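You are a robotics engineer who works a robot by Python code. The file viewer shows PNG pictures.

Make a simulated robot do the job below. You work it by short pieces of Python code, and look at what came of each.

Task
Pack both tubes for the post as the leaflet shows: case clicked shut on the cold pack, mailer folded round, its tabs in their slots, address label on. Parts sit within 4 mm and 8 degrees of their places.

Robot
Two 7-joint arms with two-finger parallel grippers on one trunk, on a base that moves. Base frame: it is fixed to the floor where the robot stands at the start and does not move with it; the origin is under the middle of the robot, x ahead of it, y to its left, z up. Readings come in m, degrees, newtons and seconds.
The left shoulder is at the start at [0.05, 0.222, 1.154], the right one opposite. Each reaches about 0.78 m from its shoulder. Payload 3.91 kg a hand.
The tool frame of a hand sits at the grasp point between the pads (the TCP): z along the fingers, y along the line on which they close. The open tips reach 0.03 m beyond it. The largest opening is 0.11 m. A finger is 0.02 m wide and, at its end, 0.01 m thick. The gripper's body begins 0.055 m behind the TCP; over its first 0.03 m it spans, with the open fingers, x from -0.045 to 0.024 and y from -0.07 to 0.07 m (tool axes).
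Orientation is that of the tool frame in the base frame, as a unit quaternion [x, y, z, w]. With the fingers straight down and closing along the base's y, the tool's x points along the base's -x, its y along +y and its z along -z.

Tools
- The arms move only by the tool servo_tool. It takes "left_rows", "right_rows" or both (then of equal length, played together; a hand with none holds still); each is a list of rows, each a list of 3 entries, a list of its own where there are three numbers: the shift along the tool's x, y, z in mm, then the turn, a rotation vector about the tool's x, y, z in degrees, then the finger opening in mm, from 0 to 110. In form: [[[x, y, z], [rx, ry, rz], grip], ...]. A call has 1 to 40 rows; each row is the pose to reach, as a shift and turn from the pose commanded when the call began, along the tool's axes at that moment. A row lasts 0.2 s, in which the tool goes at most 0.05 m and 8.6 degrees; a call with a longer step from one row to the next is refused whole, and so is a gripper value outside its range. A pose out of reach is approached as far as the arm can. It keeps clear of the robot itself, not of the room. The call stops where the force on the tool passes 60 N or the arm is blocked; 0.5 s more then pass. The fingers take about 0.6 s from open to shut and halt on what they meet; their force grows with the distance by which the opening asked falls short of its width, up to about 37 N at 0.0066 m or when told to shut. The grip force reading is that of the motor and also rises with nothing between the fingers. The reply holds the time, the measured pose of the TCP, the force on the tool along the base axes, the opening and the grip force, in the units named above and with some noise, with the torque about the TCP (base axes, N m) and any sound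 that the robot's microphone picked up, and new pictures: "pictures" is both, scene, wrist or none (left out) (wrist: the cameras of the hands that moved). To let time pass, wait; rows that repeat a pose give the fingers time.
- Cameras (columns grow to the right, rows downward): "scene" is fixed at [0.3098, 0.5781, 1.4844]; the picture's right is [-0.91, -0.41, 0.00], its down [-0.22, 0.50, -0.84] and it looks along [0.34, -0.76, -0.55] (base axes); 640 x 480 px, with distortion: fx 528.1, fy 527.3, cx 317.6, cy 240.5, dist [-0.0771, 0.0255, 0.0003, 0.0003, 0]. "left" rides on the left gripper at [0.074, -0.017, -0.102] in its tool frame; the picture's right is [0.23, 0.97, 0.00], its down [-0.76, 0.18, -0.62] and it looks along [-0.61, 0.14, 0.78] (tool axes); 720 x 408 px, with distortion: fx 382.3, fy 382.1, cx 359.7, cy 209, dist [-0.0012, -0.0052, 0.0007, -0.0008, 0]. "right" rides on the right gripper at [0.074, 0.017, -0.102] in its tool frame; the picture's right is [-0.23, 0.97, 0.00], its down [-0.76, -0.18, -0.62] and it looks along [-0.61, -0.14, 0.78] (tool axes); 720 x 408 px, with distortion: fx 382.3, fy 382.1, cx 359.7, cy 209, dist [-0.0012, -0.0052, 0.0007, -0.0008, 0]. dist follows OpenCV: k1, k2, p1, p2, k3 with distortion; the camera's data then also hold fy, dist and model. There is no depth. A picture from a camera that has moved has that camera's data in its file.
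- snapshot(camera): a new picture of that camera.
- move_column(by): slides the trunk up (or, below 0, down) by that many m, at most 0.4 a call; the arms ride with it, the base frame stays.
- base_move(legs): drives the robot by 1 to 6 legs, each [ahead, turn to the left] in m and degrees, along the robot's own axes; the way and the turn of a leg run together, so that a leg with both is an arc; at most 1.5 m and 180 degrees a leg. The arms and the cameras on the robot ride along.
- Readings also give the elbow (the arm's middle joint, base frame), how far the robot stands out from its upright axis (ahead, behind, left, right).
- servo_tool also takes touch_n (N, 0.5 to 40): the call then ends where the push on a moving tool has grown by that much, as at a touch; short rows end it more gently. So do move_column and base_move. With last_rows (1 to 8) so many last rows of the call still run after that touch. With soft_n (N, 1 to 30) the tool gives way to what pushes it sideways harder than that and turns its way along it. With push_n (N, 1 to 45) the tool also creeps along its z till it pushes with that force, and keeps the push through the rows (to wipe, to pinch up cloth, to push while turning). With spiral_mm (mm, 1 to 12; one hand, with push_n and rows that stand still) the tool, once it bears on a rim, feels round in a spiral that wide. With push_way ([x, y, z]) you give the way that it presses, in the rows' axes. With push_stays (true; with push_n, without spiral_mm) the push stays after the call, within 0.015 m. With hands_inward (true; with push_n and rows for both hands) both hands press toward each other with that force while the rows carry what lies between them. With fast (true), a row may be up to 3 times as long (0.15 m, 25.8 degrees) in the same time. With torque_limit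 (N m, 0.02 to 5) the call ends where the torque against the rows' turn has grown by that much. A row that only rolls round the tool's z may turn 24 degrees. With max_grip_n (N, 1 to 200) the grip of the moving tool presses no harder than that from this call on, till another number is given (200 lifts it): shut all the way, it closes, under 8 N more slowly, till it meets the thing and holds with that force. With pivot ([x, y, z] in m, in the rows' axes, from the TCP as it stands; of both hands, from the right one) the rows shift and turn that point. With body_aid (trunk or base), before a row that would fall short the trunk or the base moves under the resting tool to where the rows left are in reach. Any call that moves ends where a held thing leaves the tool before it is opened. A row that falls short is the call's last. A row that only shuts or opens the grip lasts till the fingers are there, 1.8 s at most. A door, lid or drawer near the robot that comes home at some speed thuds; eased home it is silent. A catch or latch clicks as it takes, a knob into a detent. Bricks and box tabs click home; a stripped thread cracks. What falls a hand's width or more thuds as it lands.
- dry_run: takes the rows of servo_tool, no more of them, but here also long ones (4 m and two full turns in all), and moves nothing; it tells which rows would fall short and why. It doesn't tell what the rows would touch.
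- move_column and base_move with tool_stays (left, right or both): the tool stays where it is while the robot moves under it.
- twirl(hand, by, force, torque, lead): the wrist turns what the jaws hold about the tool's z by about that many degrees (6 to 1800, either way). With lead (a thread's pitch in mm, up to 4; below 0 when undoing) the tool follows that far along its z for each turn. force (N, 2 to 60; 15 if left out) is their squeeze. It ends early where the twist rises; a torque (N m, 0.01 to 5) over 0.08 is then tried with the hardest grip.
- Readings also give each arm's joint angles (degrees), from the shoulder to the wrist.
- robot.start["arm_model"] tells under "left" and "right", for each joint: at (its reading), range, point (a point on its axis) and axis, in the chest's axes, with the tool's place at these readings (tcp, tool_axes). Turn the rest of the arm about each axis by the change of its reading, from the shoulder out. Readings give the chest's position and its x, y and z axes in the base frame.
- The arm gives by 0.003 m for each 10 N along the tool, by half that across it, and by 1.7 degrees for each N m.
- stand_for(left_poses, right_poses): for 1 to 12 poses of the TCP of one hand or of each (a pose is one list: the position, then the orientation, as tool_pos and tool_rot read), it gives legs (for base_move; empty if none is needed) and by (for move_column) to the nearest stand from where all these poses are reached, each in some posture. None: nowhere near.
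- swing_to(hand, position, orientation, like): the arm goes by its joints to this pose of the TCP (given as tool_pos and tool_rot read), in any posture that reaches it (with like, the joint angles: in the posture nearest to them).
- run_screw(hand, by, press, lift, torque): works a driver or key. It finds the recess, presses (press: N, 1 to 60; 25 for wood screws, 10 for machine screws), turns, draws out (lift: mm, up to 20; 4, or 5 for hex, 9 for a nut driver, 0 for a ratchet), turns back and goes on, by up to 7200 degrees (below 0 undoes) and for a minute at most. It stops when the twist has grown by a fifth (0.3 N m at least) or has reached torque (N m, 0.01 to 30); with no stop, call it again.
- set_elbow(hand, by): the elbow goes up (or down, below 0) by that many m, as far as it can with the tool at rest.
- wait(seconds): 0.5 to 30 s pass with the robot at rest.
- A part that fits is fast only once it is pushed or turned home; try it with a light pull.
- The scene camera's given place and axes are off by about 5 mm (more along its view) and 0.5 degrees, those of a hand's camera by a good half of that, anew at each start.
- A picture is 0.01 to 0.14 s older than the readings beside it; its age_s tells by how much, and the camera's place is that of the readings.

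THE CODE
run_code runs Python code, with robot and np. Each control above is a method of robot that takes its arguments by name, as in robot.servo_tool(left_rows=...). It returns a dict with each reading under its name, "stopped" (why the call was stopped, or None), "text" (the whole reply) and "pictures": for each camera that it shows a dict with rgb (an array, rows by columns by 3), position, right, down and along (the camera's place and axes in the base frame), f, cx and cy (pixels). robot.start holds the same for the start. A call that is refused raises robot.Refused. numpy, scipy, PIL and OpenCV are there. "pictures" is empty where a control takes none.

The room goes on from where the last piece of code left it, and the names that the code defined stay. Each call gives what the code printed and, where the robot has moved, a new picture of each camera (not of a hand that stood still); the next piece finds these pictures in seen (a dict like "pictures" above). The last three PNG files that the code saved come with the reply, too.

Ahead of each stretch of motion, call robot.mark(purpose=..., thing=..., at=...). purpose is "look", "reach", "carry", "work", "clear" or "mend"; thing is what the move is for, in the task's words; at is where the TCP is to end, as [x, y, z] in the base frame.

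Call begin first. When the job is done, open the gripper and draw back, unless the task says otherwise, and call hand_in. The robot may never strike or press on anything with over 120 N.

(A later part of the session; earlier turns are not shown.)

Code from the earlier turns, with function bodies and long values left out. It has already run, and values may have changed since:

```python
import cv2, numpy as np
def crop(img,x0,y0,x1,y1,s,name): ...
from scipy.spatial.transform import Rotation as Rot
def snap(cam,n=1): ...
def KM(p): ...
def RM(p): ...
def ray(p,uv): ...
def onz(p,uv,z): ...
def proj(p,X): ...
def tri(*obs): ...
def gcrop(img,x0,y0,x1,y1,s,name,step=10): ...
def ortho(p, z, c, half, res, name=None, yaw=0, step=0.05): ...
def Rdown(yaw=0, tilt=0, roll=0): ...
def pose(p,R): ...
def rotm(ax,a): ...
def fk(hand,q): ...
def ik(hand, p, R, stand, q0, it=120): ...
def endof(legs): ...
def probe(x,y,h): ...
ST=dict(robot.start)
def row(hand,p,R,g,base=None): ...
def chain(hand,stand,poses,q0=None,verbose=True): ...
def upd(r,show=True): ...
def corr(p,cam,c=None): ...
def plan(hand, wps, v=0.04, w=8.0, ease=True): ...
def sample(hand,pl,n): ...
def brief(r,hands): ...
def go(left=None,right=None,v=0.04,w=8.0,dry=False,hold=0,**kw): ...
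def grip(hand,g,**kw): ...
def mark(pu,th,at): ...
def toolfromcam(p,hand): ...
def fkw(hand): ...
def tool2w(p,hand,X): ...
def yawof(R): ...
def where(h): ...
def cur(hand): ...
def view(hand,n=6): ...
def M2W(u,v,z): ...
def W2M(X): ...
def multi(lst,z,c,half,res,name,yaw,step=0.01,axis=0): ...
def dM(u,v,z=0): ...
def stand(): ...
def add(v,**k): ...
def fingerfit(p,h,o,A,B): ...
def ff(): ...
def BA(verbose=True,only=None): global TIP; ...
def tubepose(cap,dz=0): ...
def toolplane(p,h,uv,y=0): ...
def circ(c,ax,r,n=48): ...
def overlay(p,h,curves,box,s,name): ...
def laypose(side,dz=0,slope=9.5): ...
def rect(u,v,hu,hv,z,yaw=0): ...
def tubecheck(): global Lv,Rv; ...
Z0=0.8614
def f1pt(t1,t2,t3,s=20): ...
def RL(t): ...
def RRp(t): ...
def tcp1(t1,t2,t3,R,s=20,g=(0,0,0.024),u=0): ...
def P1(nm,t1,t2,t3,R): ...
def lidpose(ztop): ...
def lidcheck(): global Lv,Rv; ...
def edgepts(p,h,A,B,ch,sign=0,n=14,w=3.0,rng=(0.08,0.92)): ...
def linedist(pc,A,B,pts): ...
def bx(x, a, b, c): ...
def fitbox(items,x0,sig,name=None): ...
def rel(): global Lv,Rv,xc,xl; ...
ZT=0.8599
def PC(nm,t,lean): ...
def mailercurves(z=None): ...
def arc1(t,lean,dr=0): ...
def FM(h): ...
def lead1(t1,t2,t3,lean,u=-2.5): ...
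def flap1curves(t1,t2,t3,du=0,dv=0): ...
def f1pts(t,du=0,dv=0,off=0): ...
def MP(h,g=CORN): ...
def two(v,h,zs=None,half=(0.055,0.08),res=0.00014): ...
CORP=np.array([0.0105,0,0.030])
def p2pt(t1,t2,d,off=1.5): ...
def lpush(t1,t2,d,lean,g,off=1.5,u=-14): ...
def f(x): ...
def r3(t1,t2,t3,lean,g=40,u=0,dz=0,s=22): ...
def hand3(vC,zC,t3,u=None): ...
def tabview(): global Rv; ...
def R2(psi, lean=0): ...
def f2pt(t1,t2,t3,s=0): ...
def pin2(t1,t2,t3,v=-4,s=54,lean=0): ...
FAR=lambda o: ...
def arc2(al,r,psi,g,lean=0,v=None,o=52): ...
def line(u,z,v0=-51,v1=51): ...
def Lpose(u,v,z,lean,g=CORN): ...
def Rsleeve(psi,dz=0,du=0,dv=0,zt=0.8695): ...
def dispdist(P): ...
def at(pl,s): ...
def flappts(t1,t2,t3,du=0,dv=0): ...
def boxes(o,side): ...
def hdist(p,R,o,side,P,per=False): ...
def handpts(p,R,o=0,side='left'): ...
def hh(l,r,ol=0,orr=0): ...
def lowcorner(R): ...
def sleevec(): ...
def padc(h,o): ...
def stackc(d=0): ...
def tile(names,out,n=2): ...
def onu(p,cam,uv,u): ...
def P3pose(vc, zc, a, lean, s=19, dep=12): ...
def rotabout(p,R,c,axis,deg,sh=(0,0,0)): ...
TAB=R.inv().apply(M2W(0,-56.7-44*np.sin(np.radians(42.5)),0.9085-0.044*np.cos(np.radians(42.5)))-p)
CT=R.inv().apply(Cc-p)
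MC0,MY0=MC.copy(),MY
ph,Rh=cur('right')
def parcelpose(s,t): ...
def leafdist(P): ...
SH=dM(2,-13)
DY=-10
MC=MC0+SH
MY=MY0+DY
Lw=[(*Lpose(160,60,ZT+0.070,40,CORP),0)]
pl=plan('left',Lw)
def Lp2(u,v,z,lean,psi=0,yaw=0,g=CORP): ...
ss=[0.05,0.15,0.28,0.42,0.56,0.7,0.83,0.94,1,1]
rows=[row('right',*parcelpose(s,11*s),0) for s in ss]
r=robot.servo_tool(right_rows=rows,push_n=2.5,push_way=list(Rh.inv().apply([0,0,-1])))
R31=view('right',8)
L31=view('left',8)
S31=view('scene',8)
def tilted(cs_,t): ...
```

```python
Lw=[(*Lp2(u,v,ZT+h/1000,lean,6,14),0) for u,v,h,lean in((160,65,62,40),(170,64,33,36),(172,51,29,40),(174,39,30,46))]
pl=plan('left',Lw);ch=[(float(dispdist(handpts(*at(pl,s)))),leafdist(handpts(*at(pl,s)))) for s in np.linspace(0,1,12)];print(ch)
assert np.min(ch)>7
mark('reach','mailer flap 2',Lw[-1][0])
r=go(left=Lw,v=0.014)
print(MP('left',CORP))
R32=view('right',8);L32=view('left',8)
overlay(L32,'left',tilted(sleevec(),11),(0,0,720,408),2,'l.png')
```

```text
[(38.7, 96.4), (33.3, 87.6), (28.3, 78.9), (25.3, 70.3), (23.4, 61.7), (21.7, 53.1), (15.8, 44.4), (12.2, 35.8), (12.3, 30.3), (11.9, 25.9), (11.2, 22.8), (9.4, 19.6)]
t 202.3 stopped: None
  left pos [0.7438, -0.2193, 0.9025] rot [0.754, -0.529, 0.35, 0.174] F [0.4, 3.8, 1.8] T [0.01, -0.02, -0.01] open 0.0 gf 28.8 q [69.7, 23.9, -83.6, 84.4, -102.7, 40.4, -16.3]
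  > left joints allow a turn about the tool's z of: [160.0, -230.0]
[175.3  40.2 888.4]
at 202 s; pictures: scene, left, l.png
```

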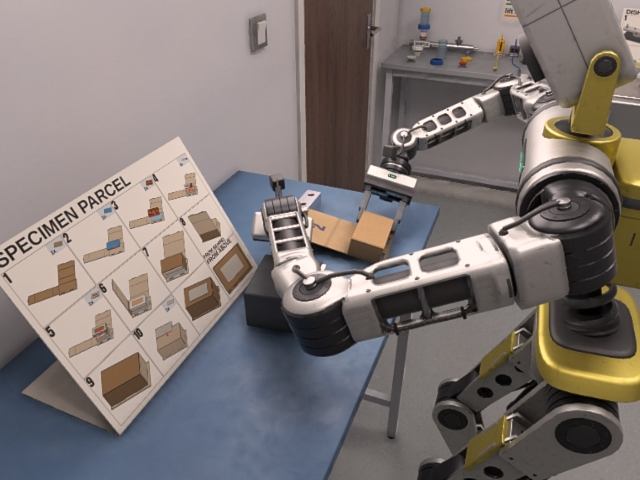

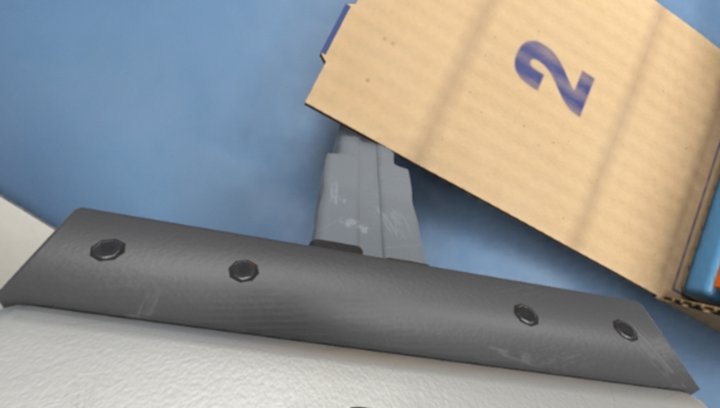

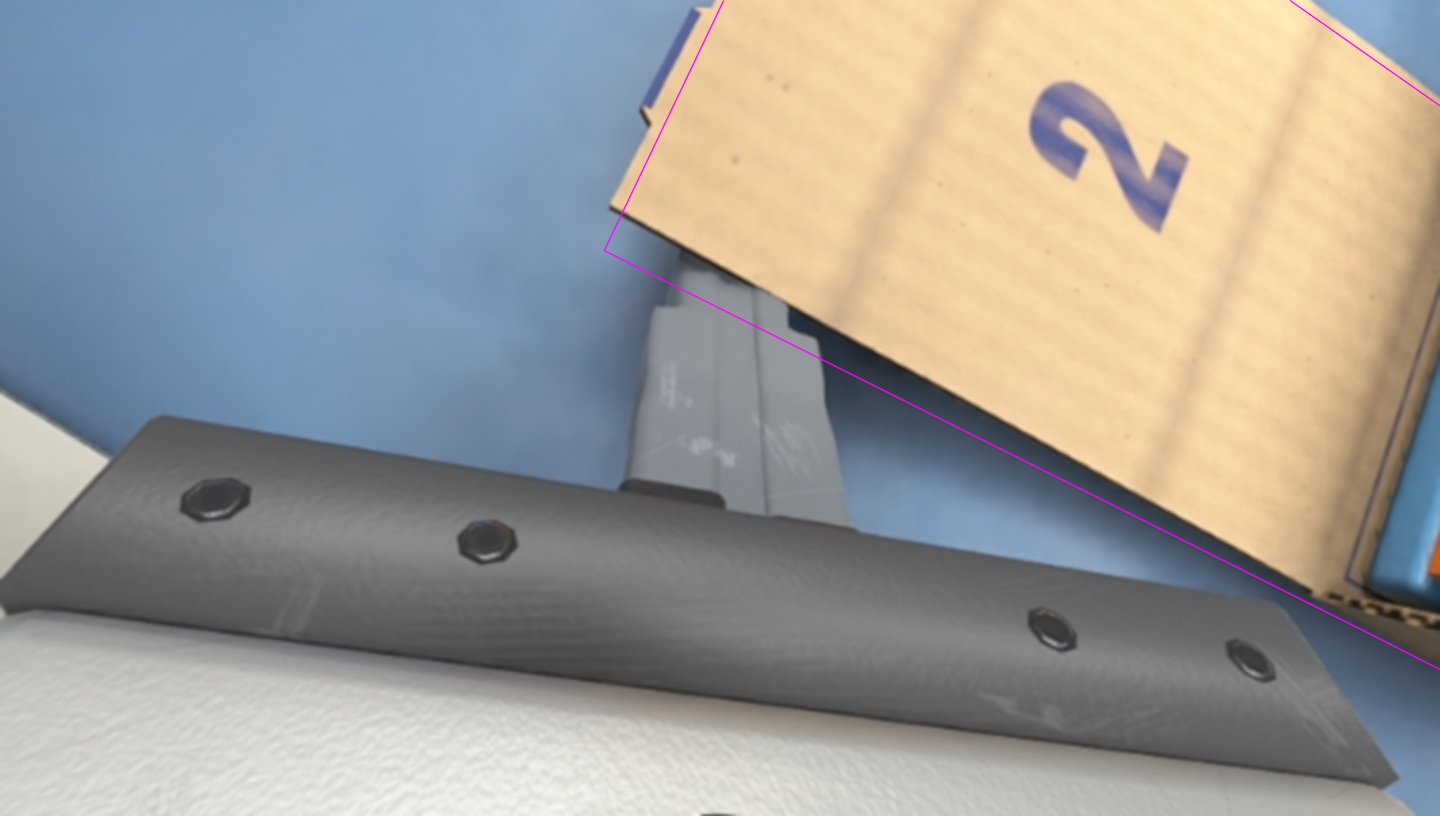

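```python
overlay(R32,'right',tilted(sleevec(),11),(0,0,720,408),2,'r.png');overlay(R32,'right',[],(240,100,480,250),6,'a.png')
print(ST['right_wrist_force'],ST['right_wrist_torque'],ST['right_opening'],(cur('right')[0]-parcelpose(1,11)[0])*1000)
```

```text
[-1.3, -3.3, 4.9] [0.14, 0.32, -0.63] 0.0654 [-0.1156 -0.5884 -0.746 ]
at 202 s; pictures: r.png, a.png
```

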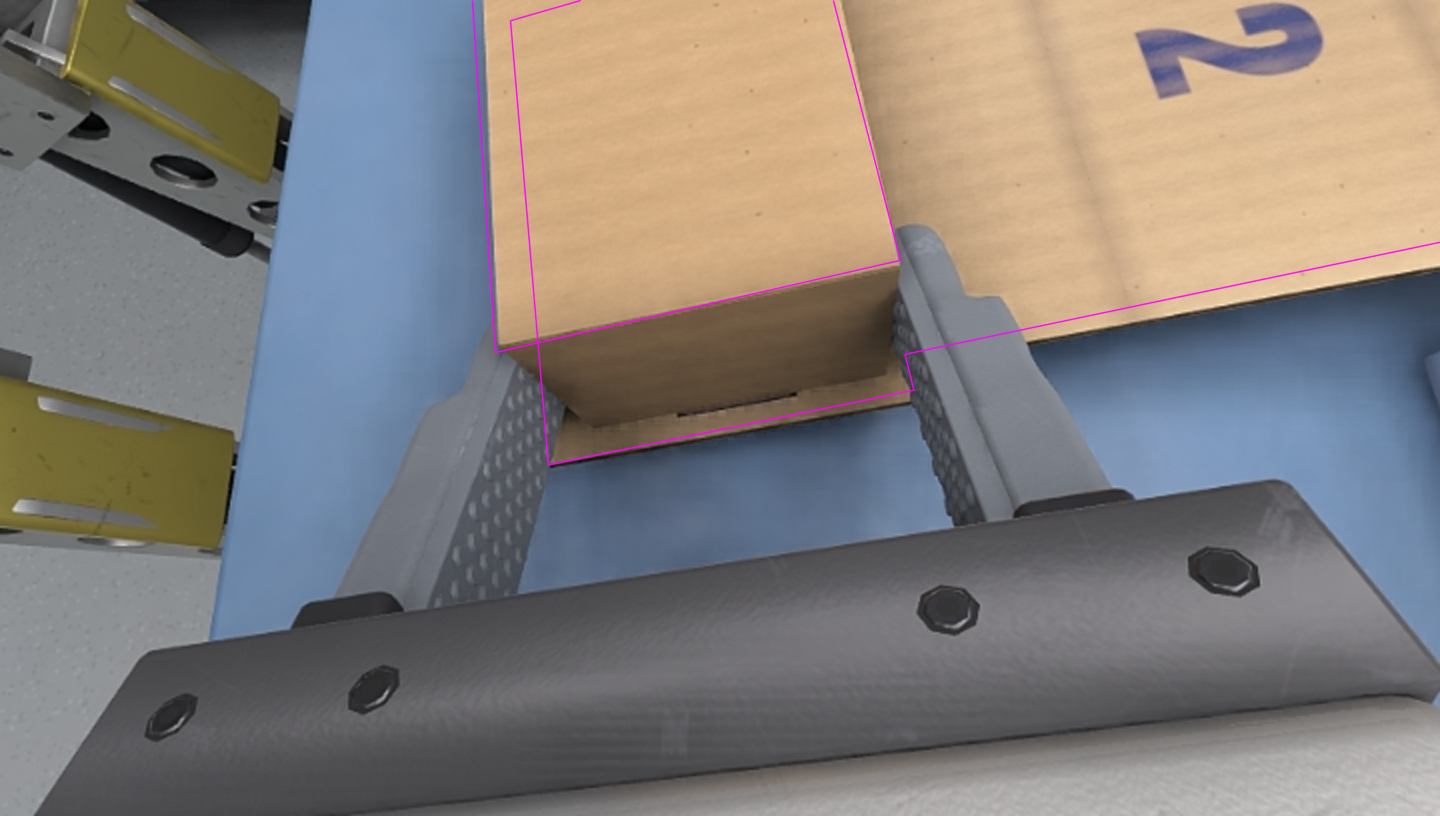

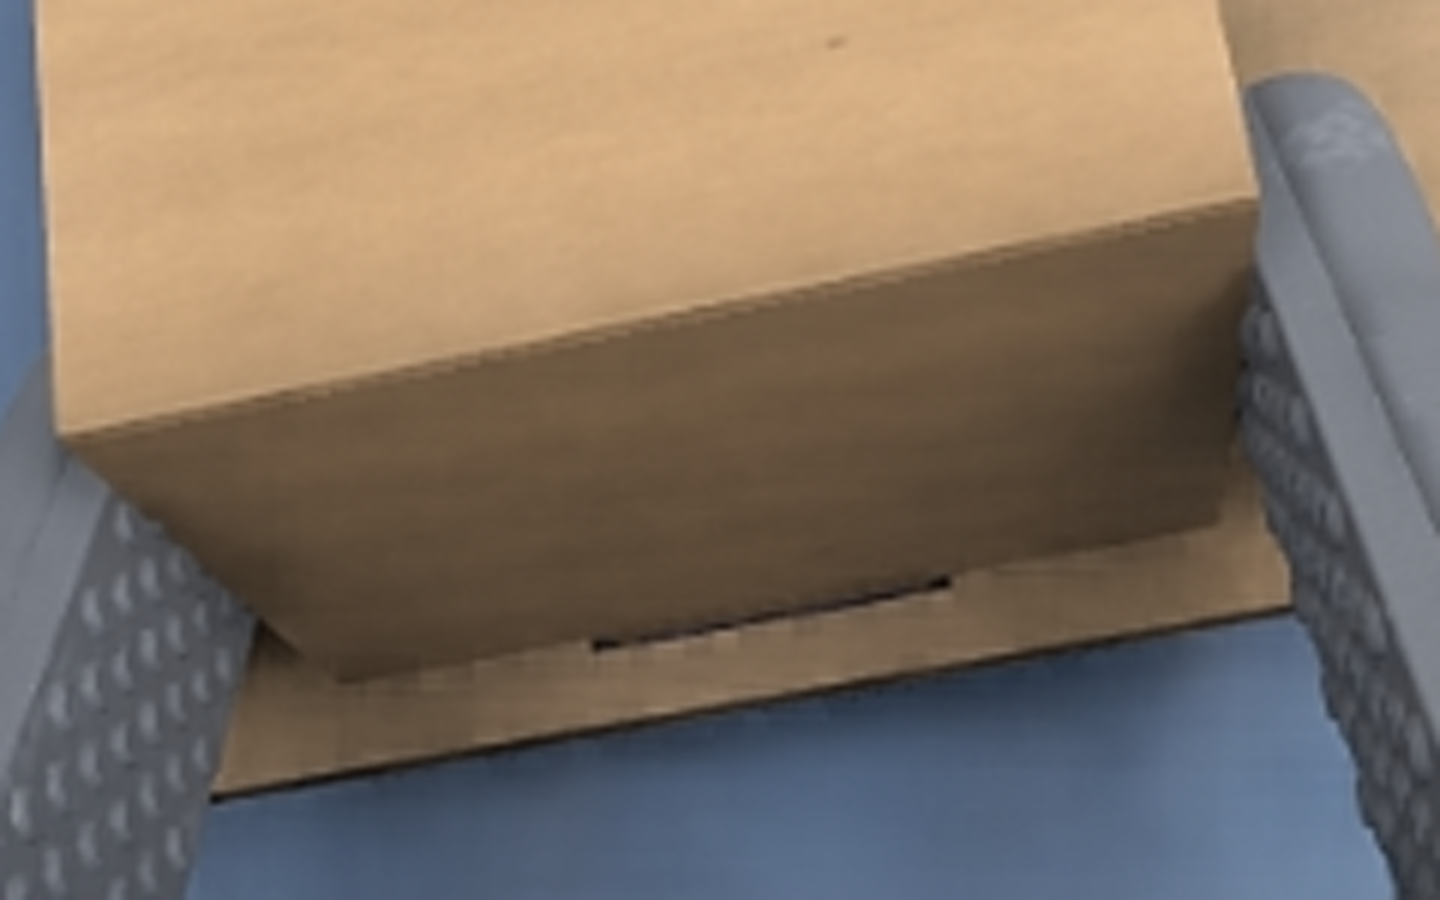

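```python
for psi,yaw in((6,14),(3,8),(0,8),(0,4),(0,0)):
    out=[]
    for u,v,h,lean in((168,47,44,53),(166,47,50,56),(168,47,40,50)):
        P=handpts(*Lp2(u,v,ZT+h/1000,lean,psi,yaw));out.append((float(dispdist(P)),leafdist(P)))
    print(psi,yaw,out)
# finger step position in tool frame, from left picture
pL,RLc=cur('left');cl=corr(L32,'left')
for uv in((407,169),(393,163),(327,153),(375,123),(390,134)):
    d=RLc.inv().apply(ray(cl,uv));o=RLc.inv().apply(cl['position']-pL);X=o+d*(0.0105-o[0])/d[0];print(uv,(X*1000).round(1),W2M(pL+RLc.apply(X)))
for uv,u in(((305,104),193),((415,165),150)): print(W2M(onz(cl,uv,ZT+((u+43)*np.tan(np.radians(11)))/1000)))
```

```text
6 14 [(0.1, 25.8), (0.0, 27.5), (3.3, 26.7)]
3 8 [(0.0, 12.8), (0.0, 14.6), (2.2, 13.5)]
0 8 [(0.0, 10.7), (0.0, 12.8), (2.7, 11.2)]
0 4 [(0.0, 3.7), (0.0, 5.8), (2.7, 4.2)]
0 0 [(0.0, 0.0), (0.0, 0.0), (2.7, 0.0)]
(407, 169) [10.5 13.2  0.1] [155.3  57.2 907.7]
(393, 163) [10.5  8.5  2.1] [160.2  57.  906.9]
(327, 153) [ 10.5 -13.4  -0.1] [180.8  63.8 910.8]
(375, 123) [10.5  3.2 29.2] [172.   40.  888.6]
(390, 134) [10.5  8.8 22.6] [165.   43.1 892.6]
[195.1  50.1 905.8]
[152.4  51.7 897.4]
at 202 s; pictures: none, as the robot has not moved
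```

```python
Lw=[(*Lp2(172,47,ZT+0.040,48,6,14),0),(*Lp2(169,47,ZT+0.042,48,6,14),0)]
P=handpts(*Lw[-1][:2]);print(dispdist(P),leafdist(P))
base=parcelpose(1,11)
ts=[10.5,9.3,7.5,5.5,3.5,1.8,0.6,0]
def straight(pR,a):
    p,R=pR;return rotabout(p,R,p+R.apply(TAB),R.apply([0,1,0]),a)
rr=[row('right',*straight(parcelpose(1,t),2.0*(1-t/11)),0,base=base) for t in ts]
lr=sample('left',plan('left',Lw),len(ts))
print(robot.dry_run(left_rows=lr,right_rows=rr)['text'])
mark('work','mailer flap 2',Lw[-1][0])
r=robot.servo_tool(left_rows=lr,right_rows=rr);upd(r,False);brief(r,['left','right'])
print(MP('left',CORP),MP('right',TAB),MP('right',CT))
R33=view('right',8);L33=view('left',8);S33=view('scene',8)
def flapc(t1,t2,t3):
    pts=[(36,Z0),f2pt(t1,0,0,-72),f2pt(t1,t2,t3,0),f2pt(t1,t2,t3,44.5)]
    return [np.array([M2W(u,v,z) for u,z in pts]) for v in(-58,58)]+[np.array([M2W(u,v,z) for v in(-58,58)]) for u,z in pts]
def basec(): return [rect(0,0,33.7,58,0.905),np.array([M2W(u,v,MC[2]) for u,v in[(34,58),(-43,58),(-43,-66),(36,-66),(36,-58)]])]
cv=basec()+flapc(22,22,22)
overlay(R33,'right',cv,(0,0,720,408),2,'r.png');overlay(L33,'left',cv,(0,0,720,408),2,'l.png');overlay(S33,'scene',cv,(260,170,420,290),6,'s.png')
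```

```text
7.5 28.5
every row is in reach
t 204.4 stopped: None
  left pos [0.7365, -0.2126, 0.9148] rot [0.746, -0.524, 0.365, 0.188] F [2.7, 1.5, -0.2] T [0.04, 0.01, 0.01] open 0.0 gf 28.6 q [69.2, 26.8, -82.5, 88.2, -102.3, 39.1, -16.1]
  right pos [0.5984, -0.3807, 0.8952] rot [0.573, 0.663, 0.316, -0.363] F [0.4, -2.9, 6.0] T [0.02, 0.06, -0.02] open 0.0654 gf 17.1 q [59.0, 69.4, -82.8, 103.0, -43.0, 54.3, -90.8]
  > left joints allow a turn about the tool's z of: [160.0, -230.0]
  > right joints allow a turn about the tool's z of: [290.0, -90.0]
[168.3  47.  902.6] [ -0.4 -57.1 858.3] [ -0.6 -57.  902.3]
at 204 s; pictures: scene, right, left, r.png, l.png, s.png
```

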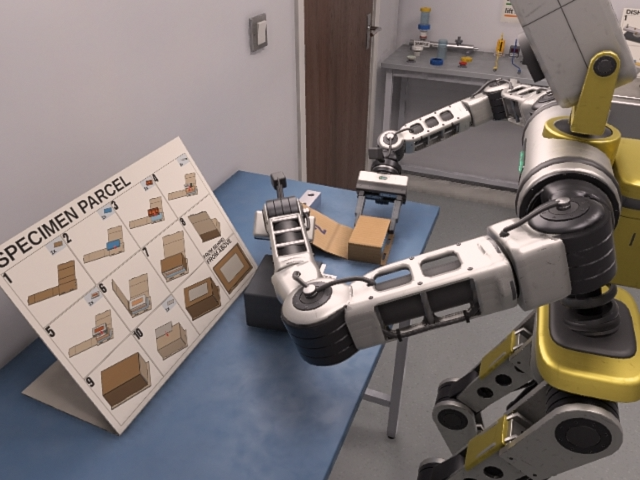

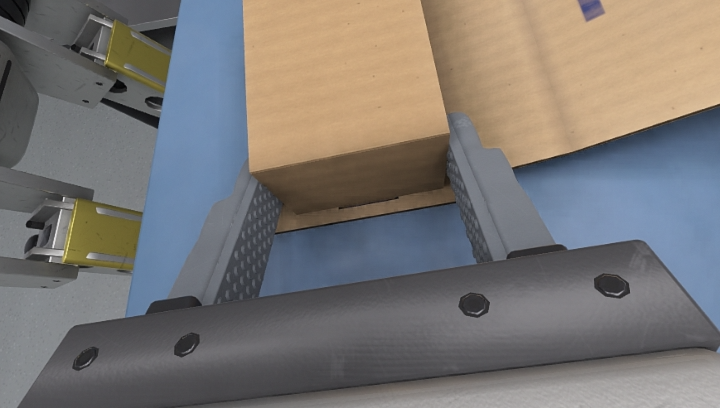

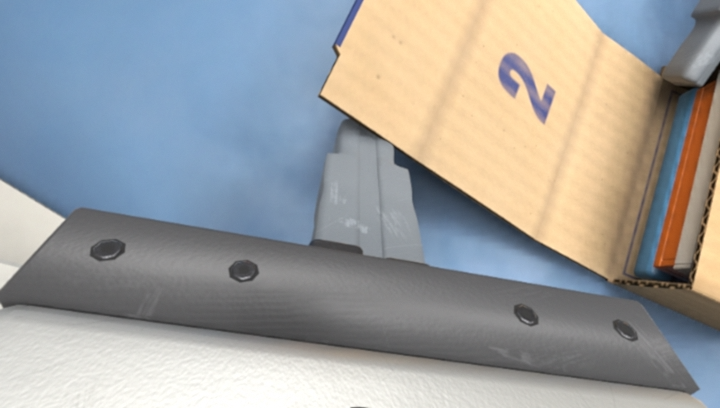

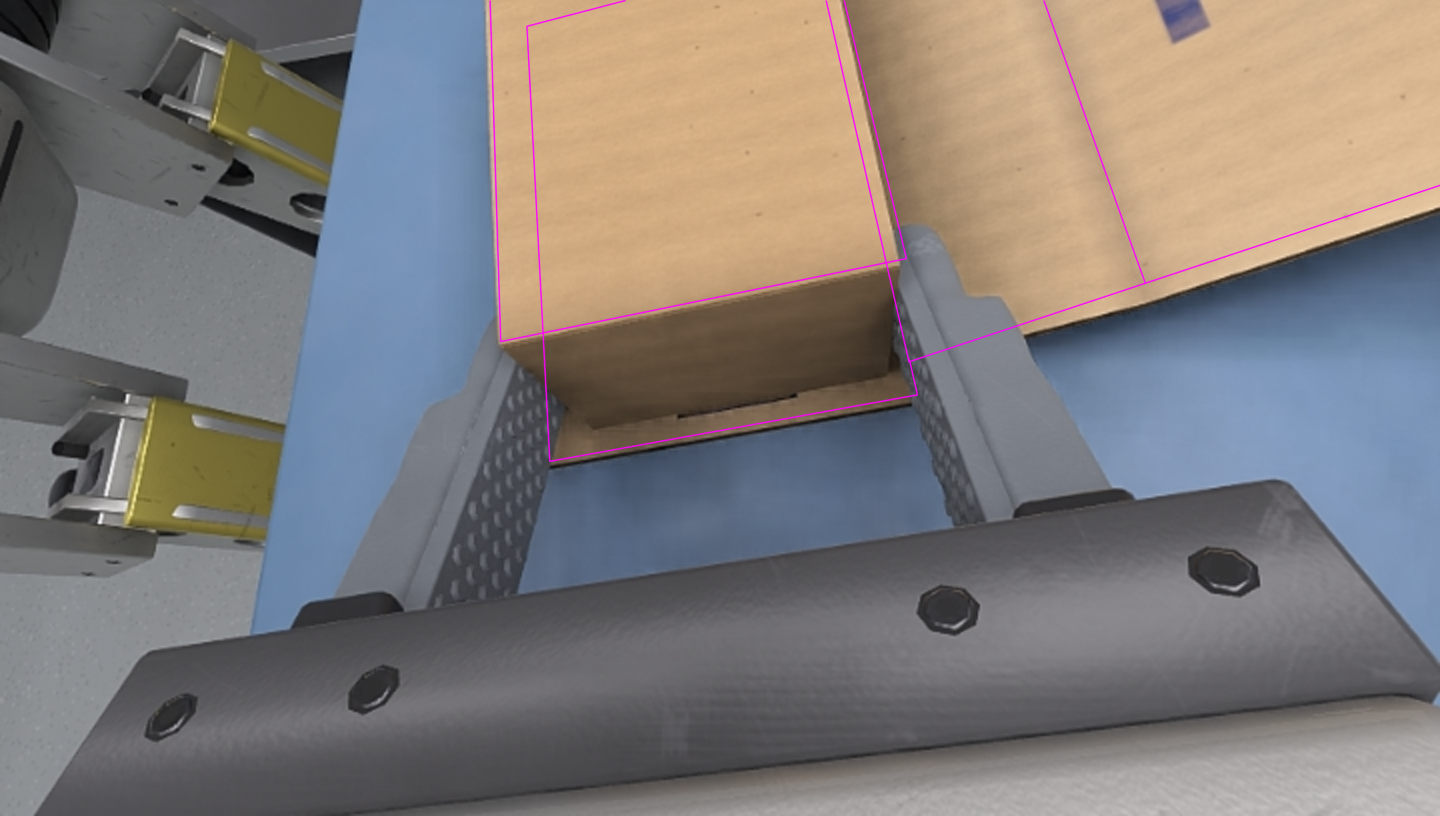

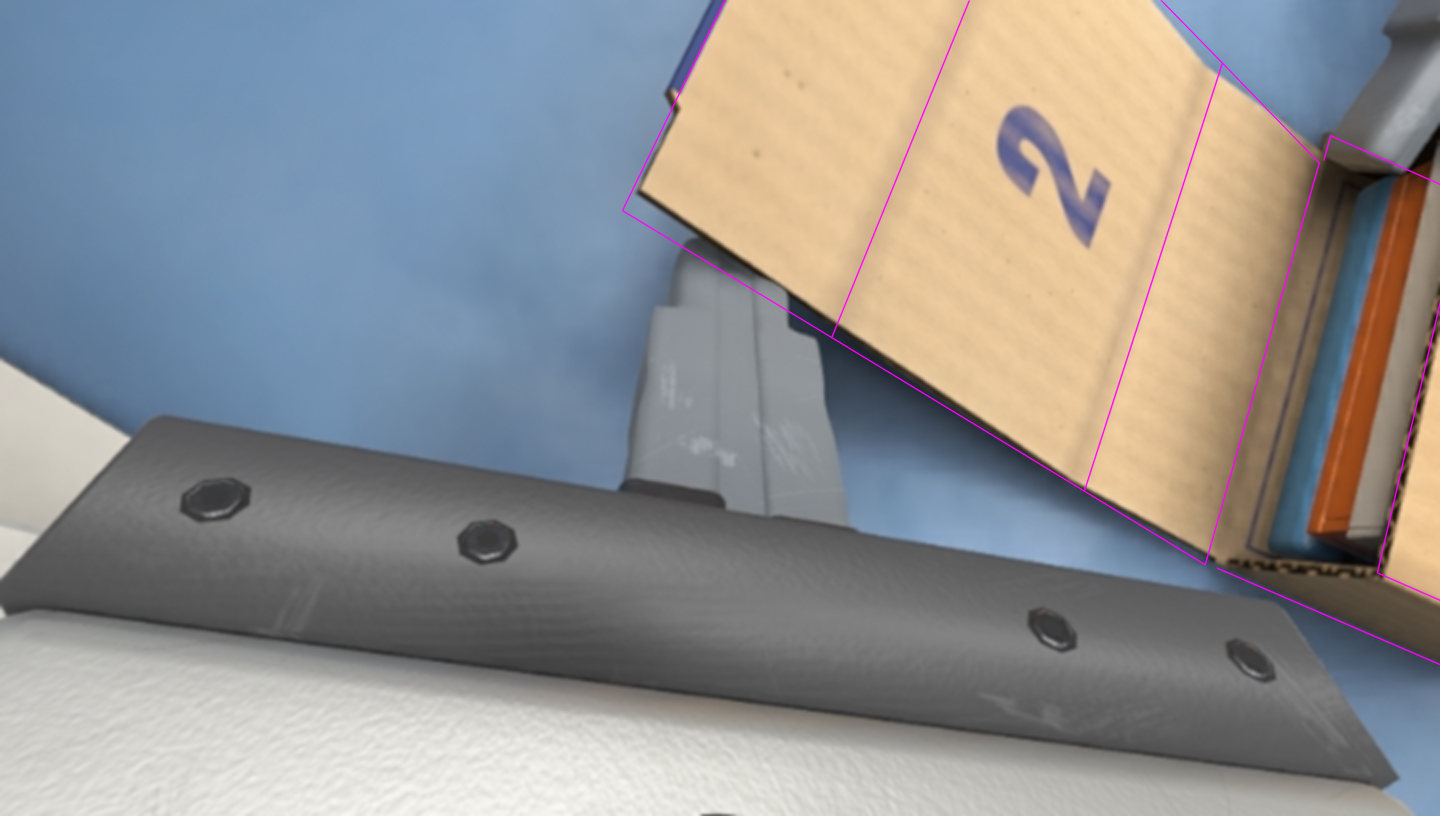

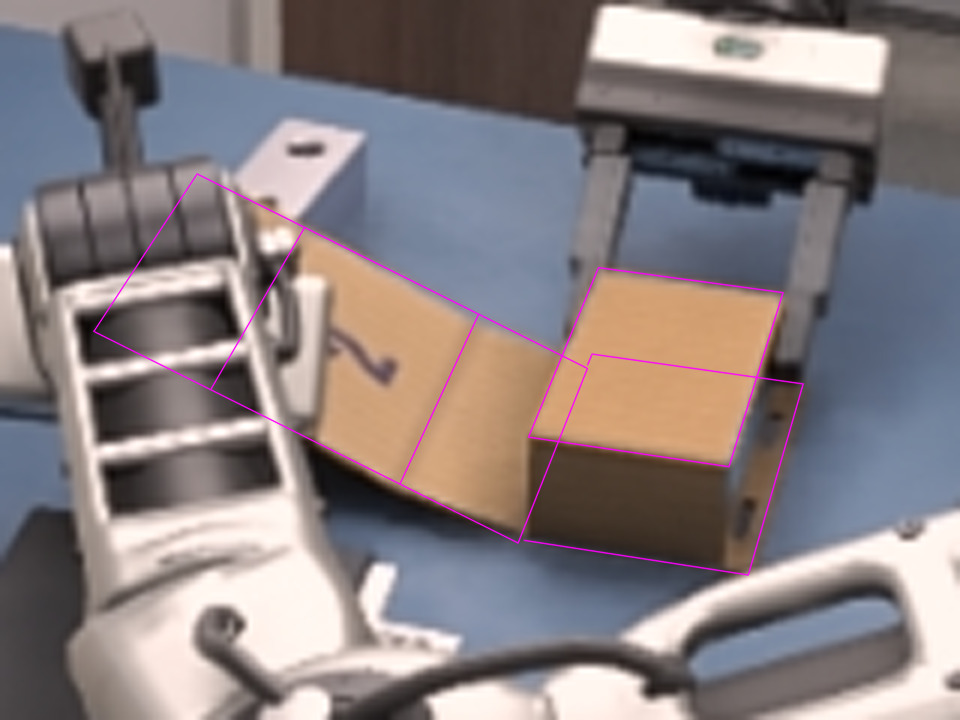

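```python
p,R=cur('left')
r=go(left=[(p+dM(1.8,2.0,2.5),R,0)],v=0.002,hold=3)
print(FM('left'),FM('right'),MP('left',CORP))
R34=view('right',8);L34=view('left',8)
cv=basec()+flapc(14,26,26)
overlay(L34,'left',cv,(200,0,720,330),3,'l.png')
```

```text
t 205.5 stopped: None
  left pos [0.737, -0.2106, 0.9166] rot [0.746, -0.525, 0.364, 0.189] F [-1.2, 1.2, -1.5] T [0.04, -0.01, -0.01] open 0.0 gf 28.7 q [69.3, 27.0, -82.2, 88.1, -101.5, 39.4, -16.9]
  > left_mean force: [-0.51, 0.55, -1.76]
  > right_mean force: [0.08, -2.27, 5.49]
  > left joints allow a turn about the tool's z of: [150.0, -230.0]
[-0.42  0.62 -1.76] [-0.26 -2.26  5.49] [169.4  48.1 904.5]
at 206 s; pictures: scene, l.png
```

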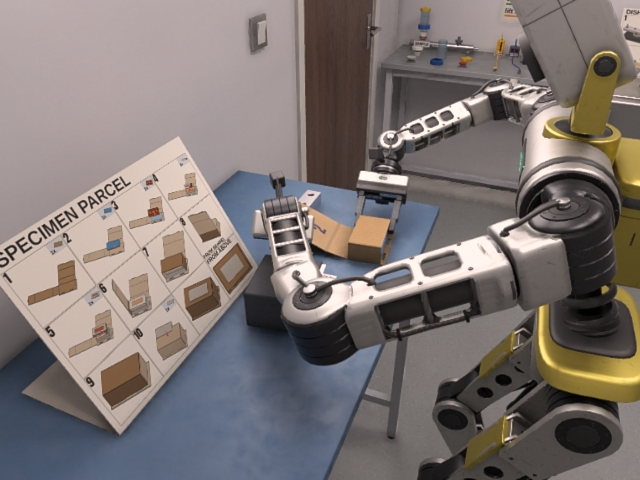

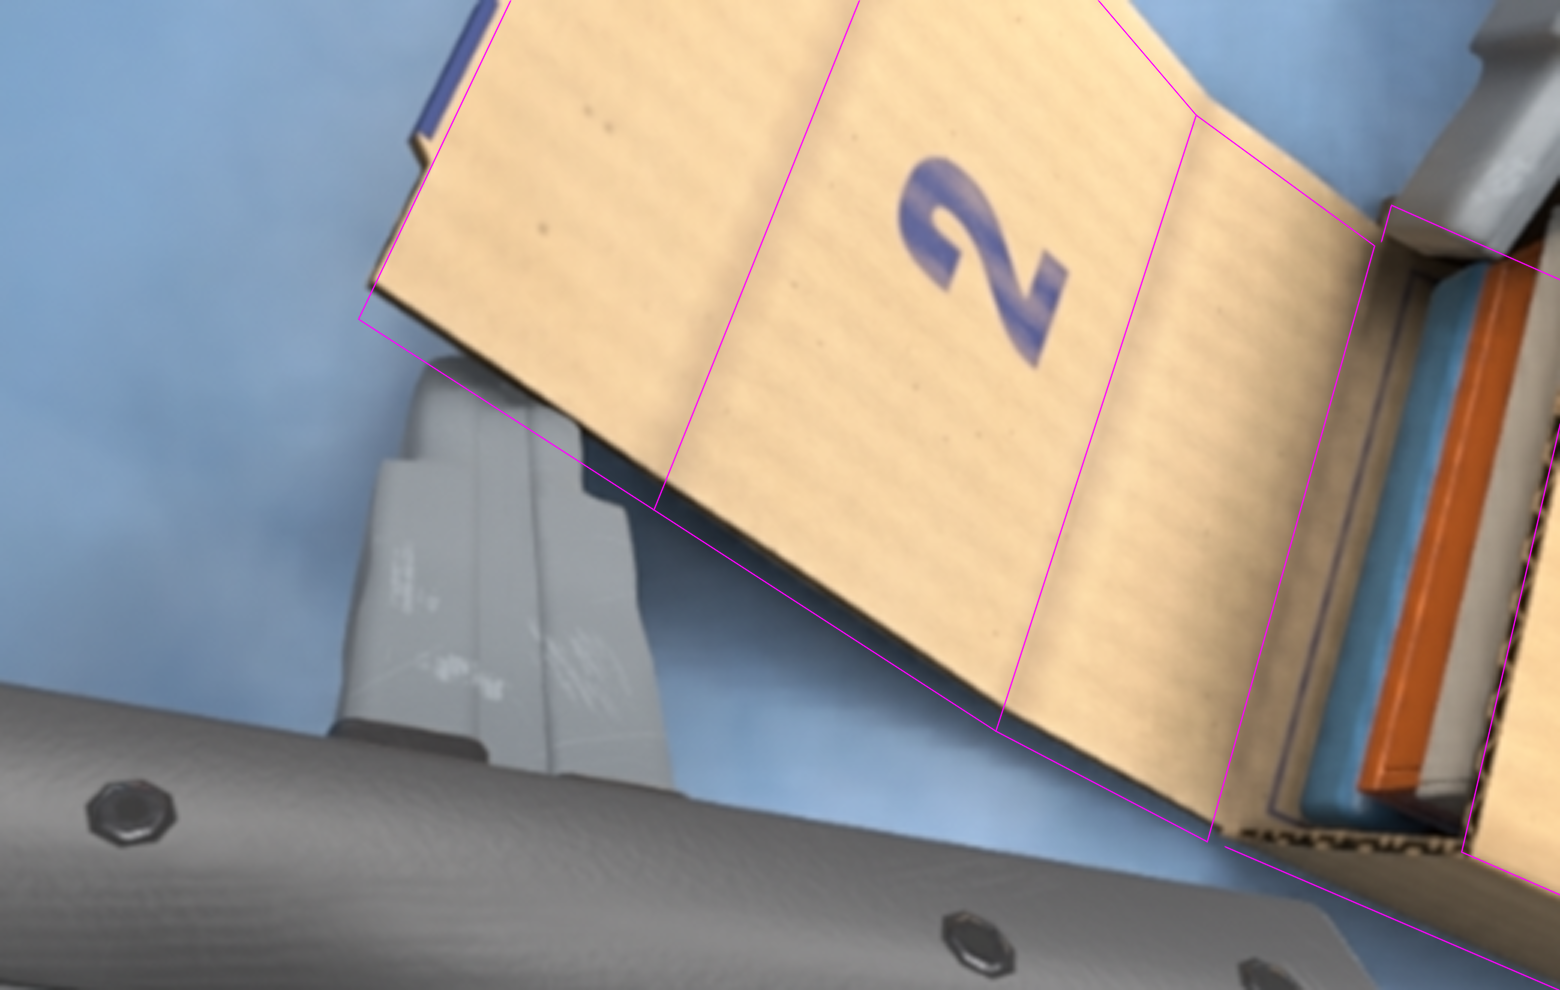

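```python
MC=M2W(0,-1.3,MC[2]);MY-=0.9
KP=np.array([0.0105,0.0085,0.018])
k=MP('left',KP);rad=np.hypot(k[0]-36,k[2]-Z0*1000);a0=np.degrees(np.arctan2(k[2]-Z0*1000,k[0]-36));print(k,rad,a0)
def Larc(a,rad,v,lean,psi,yaw,g=KP): return Lp2(36+rad*np.cos(np.radians(a)),v,Z0+rad*np.sin(np.radians(a))/1000,lean,psi,yaw,g)
Lw=[(*Larc(a0+(46-a0)*s,rad-0.5*s,k[1],48+10*s**1.5,6-9*s,15-17*s),0) for s in(0.25,0.5,0.75,1)]
pl=plan('left',Lw);ch=[(float(dispdist(handpts(*at(pl,s)))),leafdist(handpts(*at(pl,s)))) for s in np.linspace(0,1,8)];print(ch)
assert np.min(ch)>6
mark('work','mailer flap 2',Lw[-1][0])
r=go(left=Lw,v=0.011,hold=3)
print(FM('left'),FM('right'),MP('left',KP))
R35=view('right',8);L35=view('left',8);S35=view('scene',8)
cv=basec()+flapc(38,51,51)
overlay(R35,'right',cv,(0,0,720,408),2,'r.png');overlay(L35,'left',cv,(0,0,720,408),2,'l.png');overlay(S35,'scene',cv,(260,150,420,270),6,'s.png')
```

```text
[157.4  58.3 911.6] 131.3697073148905 22.465537773676072
[(8.7, 28.7), (13.8, 29.7), (16.7, 30.5), (19.3, 31.2), (21.5, 32.0), (23.4, 33.0), (24.8, 34.3), (25.7, 35.8)]
t 207.4 stopped: None
  left pos [0.7138, -0.2161, 0.9579] rot [0.657, -0.577, 0.344, 0.342] F [0.8, 2.1, -0.6] T [-0.02, 0.01, -0.01] open 0.0 gf 28.5 q [64.9, 26.3, -70.1, 81.5, -70.3, 52.0, -49.8]
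  > left_mean force: [1.43, 1.96, -0.46]
  > right_mean force: [0.01, -2.28, 5.19]
  > left joints allow a turn about the tool's z of: [120.0, -290.0]
[ 1.68  1.75 -0.46] [-0.29 -2.26  5.19] [127.2  58.1 957.6]
at 207 s; pictures: scene, left, r.png, l.png, s.png
```

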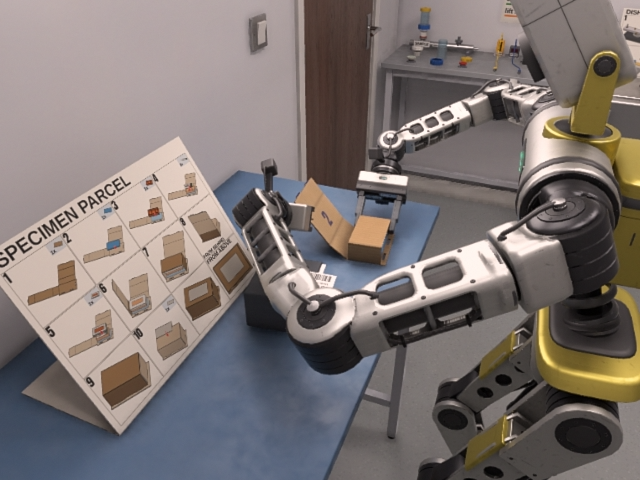

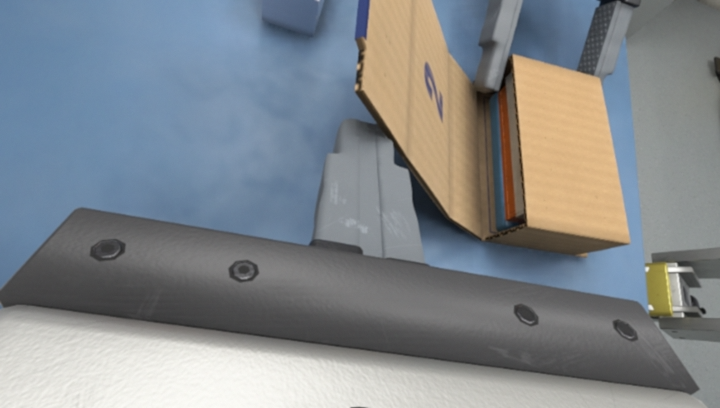

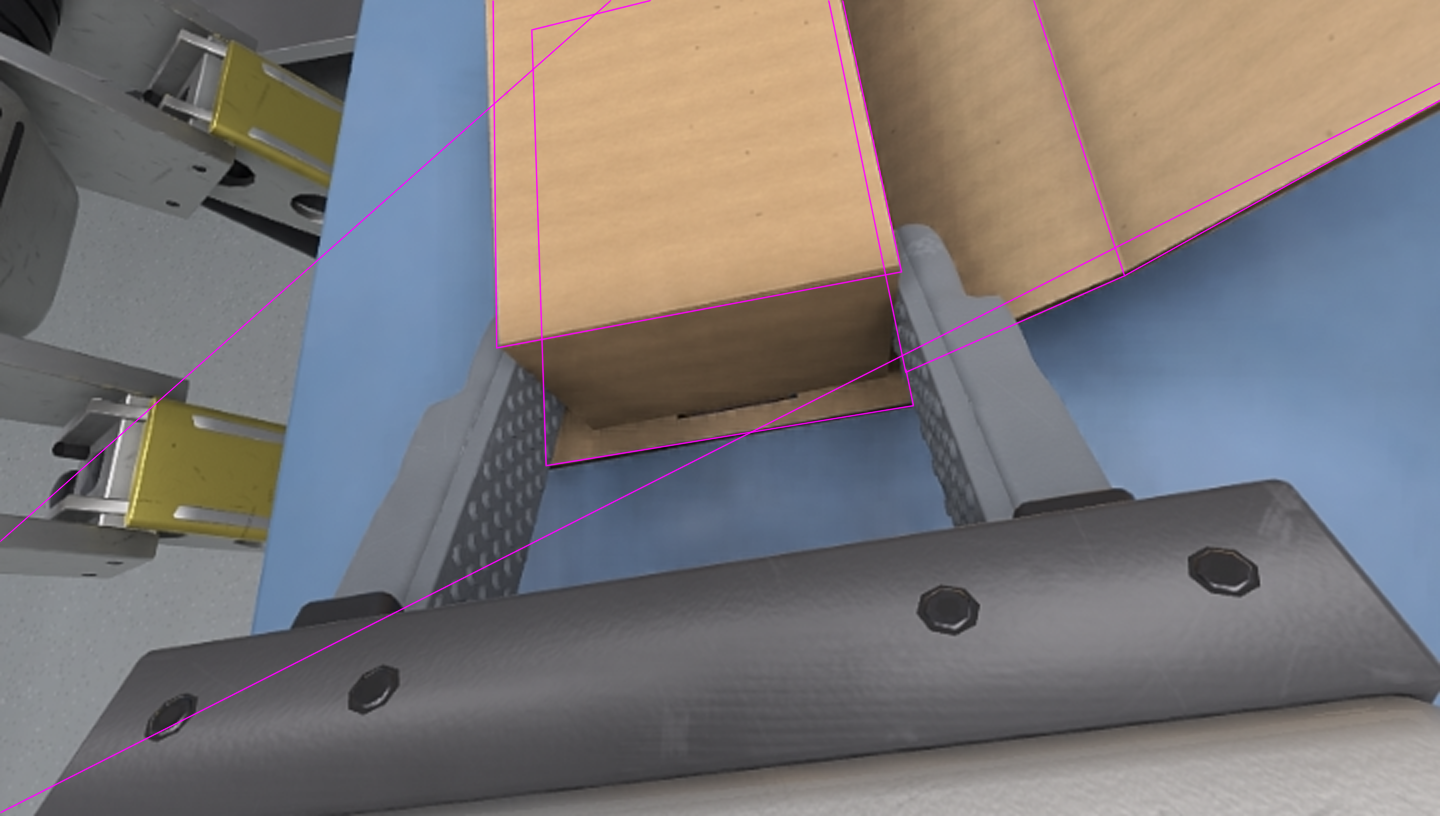

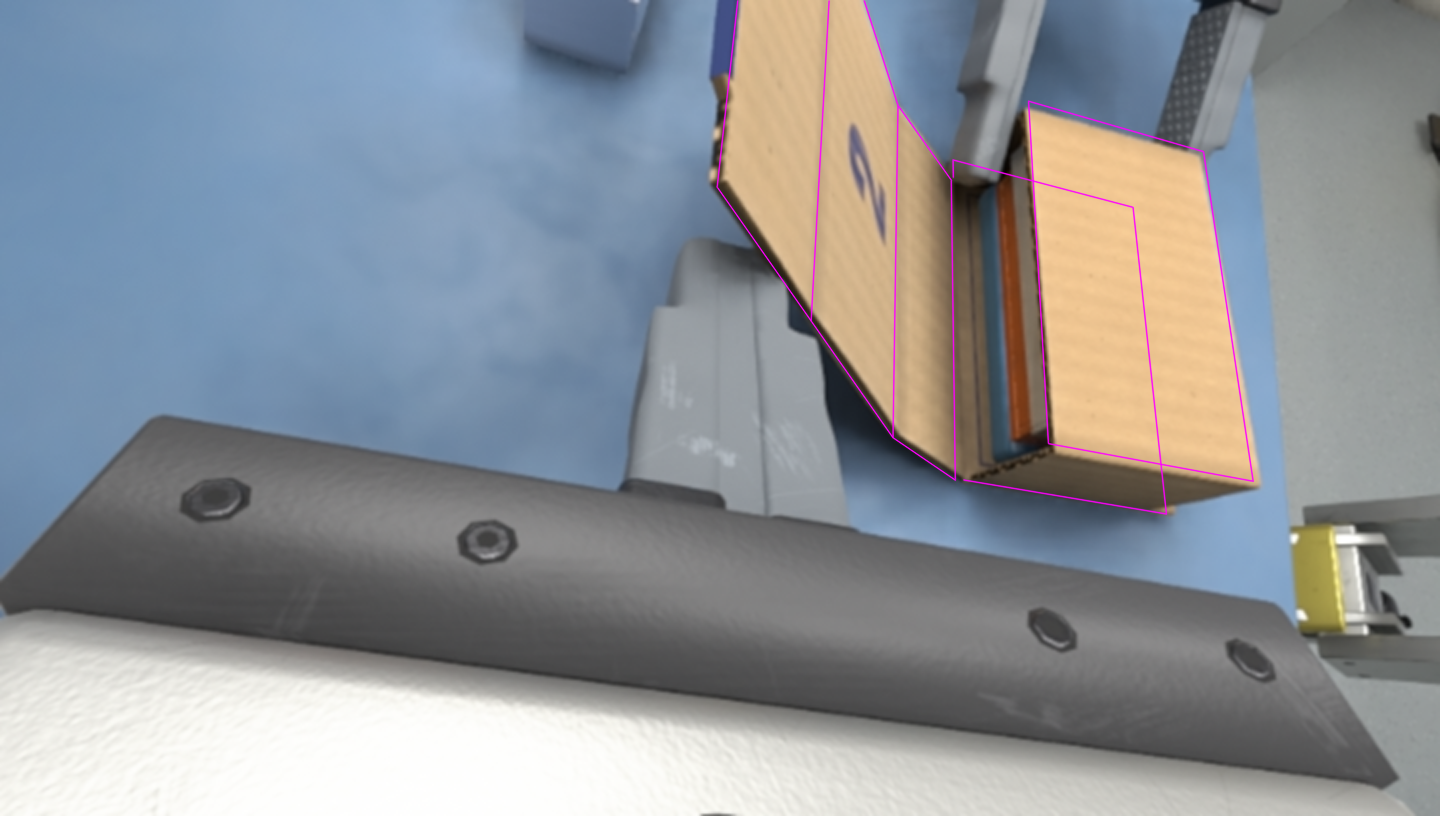

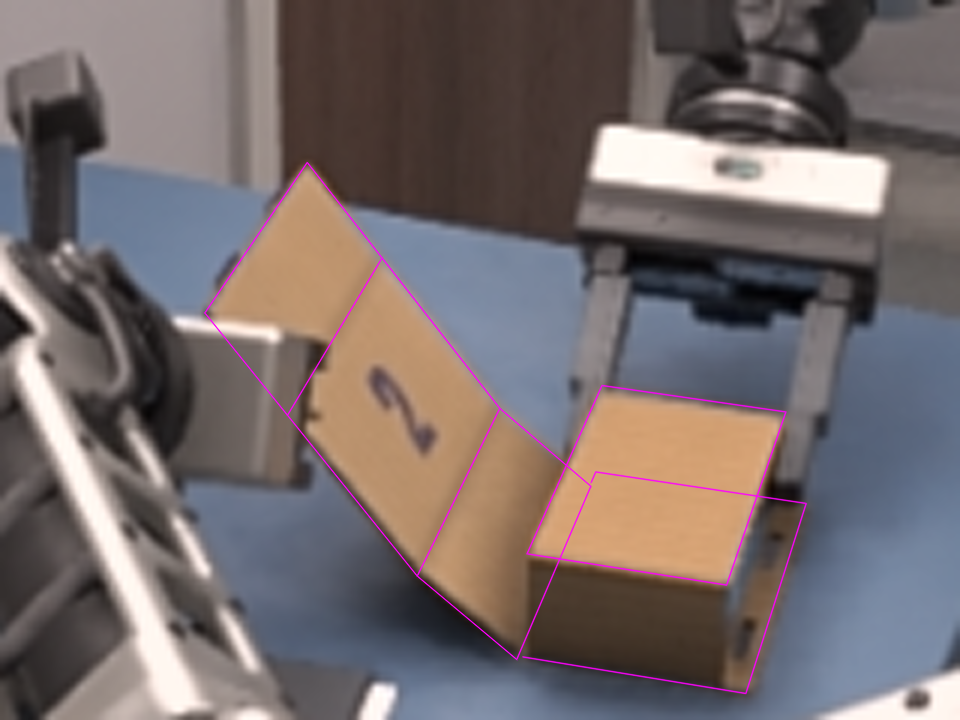

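```python
def boxes(o,side):
    cy=-17 if side=='left' else 17
    B=[((-45,-70,-115),(24,70,-55)),((-42,-42,-200),(42,42,-115)),((58,cy-20,-127),(90,cy+20,-94)),((20,cy-8,-135),(70,cy+8,-105))]
    for z0,z1,t in((1,30,10),(-55,1,15)):
        B+=[((-9.5,o/2,z0),(10.5,o/2+t,z1)),((-9.5,-o/2-t,z0),(10.5,-o/2,z1))]
    return np.array(B,float)
p,R=cur('right')
for g in((-0.0095,0.0327,0.03),(0.0105,0.0327,0.03),(-0.0095,0.0327,0.0),(0.0105,0.0327,0.0)): print(MP('right',np.array(g)))
def flapdense(t1,t2,t3,vs=(-58,-55,-52,-48,-44,-40,-35,-30)):
    P=[];a=np.radians([t1,t2,t3]);u,z=36,Z0*1000
    for ang,L in zip(a,(45,72,47.5)):
        for s in np.linspace(0,L,int(L)):
            for v in vs: P.append(M2W(u+s*np.cos(ang),v,(z+s*np.sin(ang))/1000))
        u+=L*np.cos(ang);z+=L*np.sin(ang)
    return np.array(P)
print([(a,hdist(p,R,65.4,'right',flapdense(a,a+13,a+13))-1.5) for a in range(38,70,4)])
r=upd(robot.wait(1.5),False);print(FM('left'),FM('right'))
overlay(L35,'left',[],(440,40,560,130),8,'l.png')
```

```text
[ 33.1 -50.  870.8]
[ 32.9 -39.3 887.7]
[ 33.4 -75.3 886.9]
[ 33.2 -64.6 903.8]
[(38, 2.1), (42, 1.4), (46, 0.7000000000000002), (50, -0.10000000000000009), (54, -0.8), (58, -1.5), (62, -2.3), (66, -2.8)]
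Traceback (most recent call last):
  File "code122", line 17, in <module>
    r=upd(robot.wait(1.5),False);print(FM('left'),FM('right'))
          ~~~~~~~~~~^^^^^
TypeError: Robot.__getattr__.<locals>.call() takes 0 positional arguments but 1 was given
at 207 s; pictures: none, as the robot has not moved
```

```python
r=upd(robot.wait(seconds=1.5),False);print(FM('left'),FM('right'))
L36=view('left',8)
overlay(L36,'left',[],(300,20,560,200),6,'l.png')
```

```text
[ 1.68  1.89 -0.26] [-0.46 -2.05  5.03]
at 209 s; pictures: scene, l.png
```

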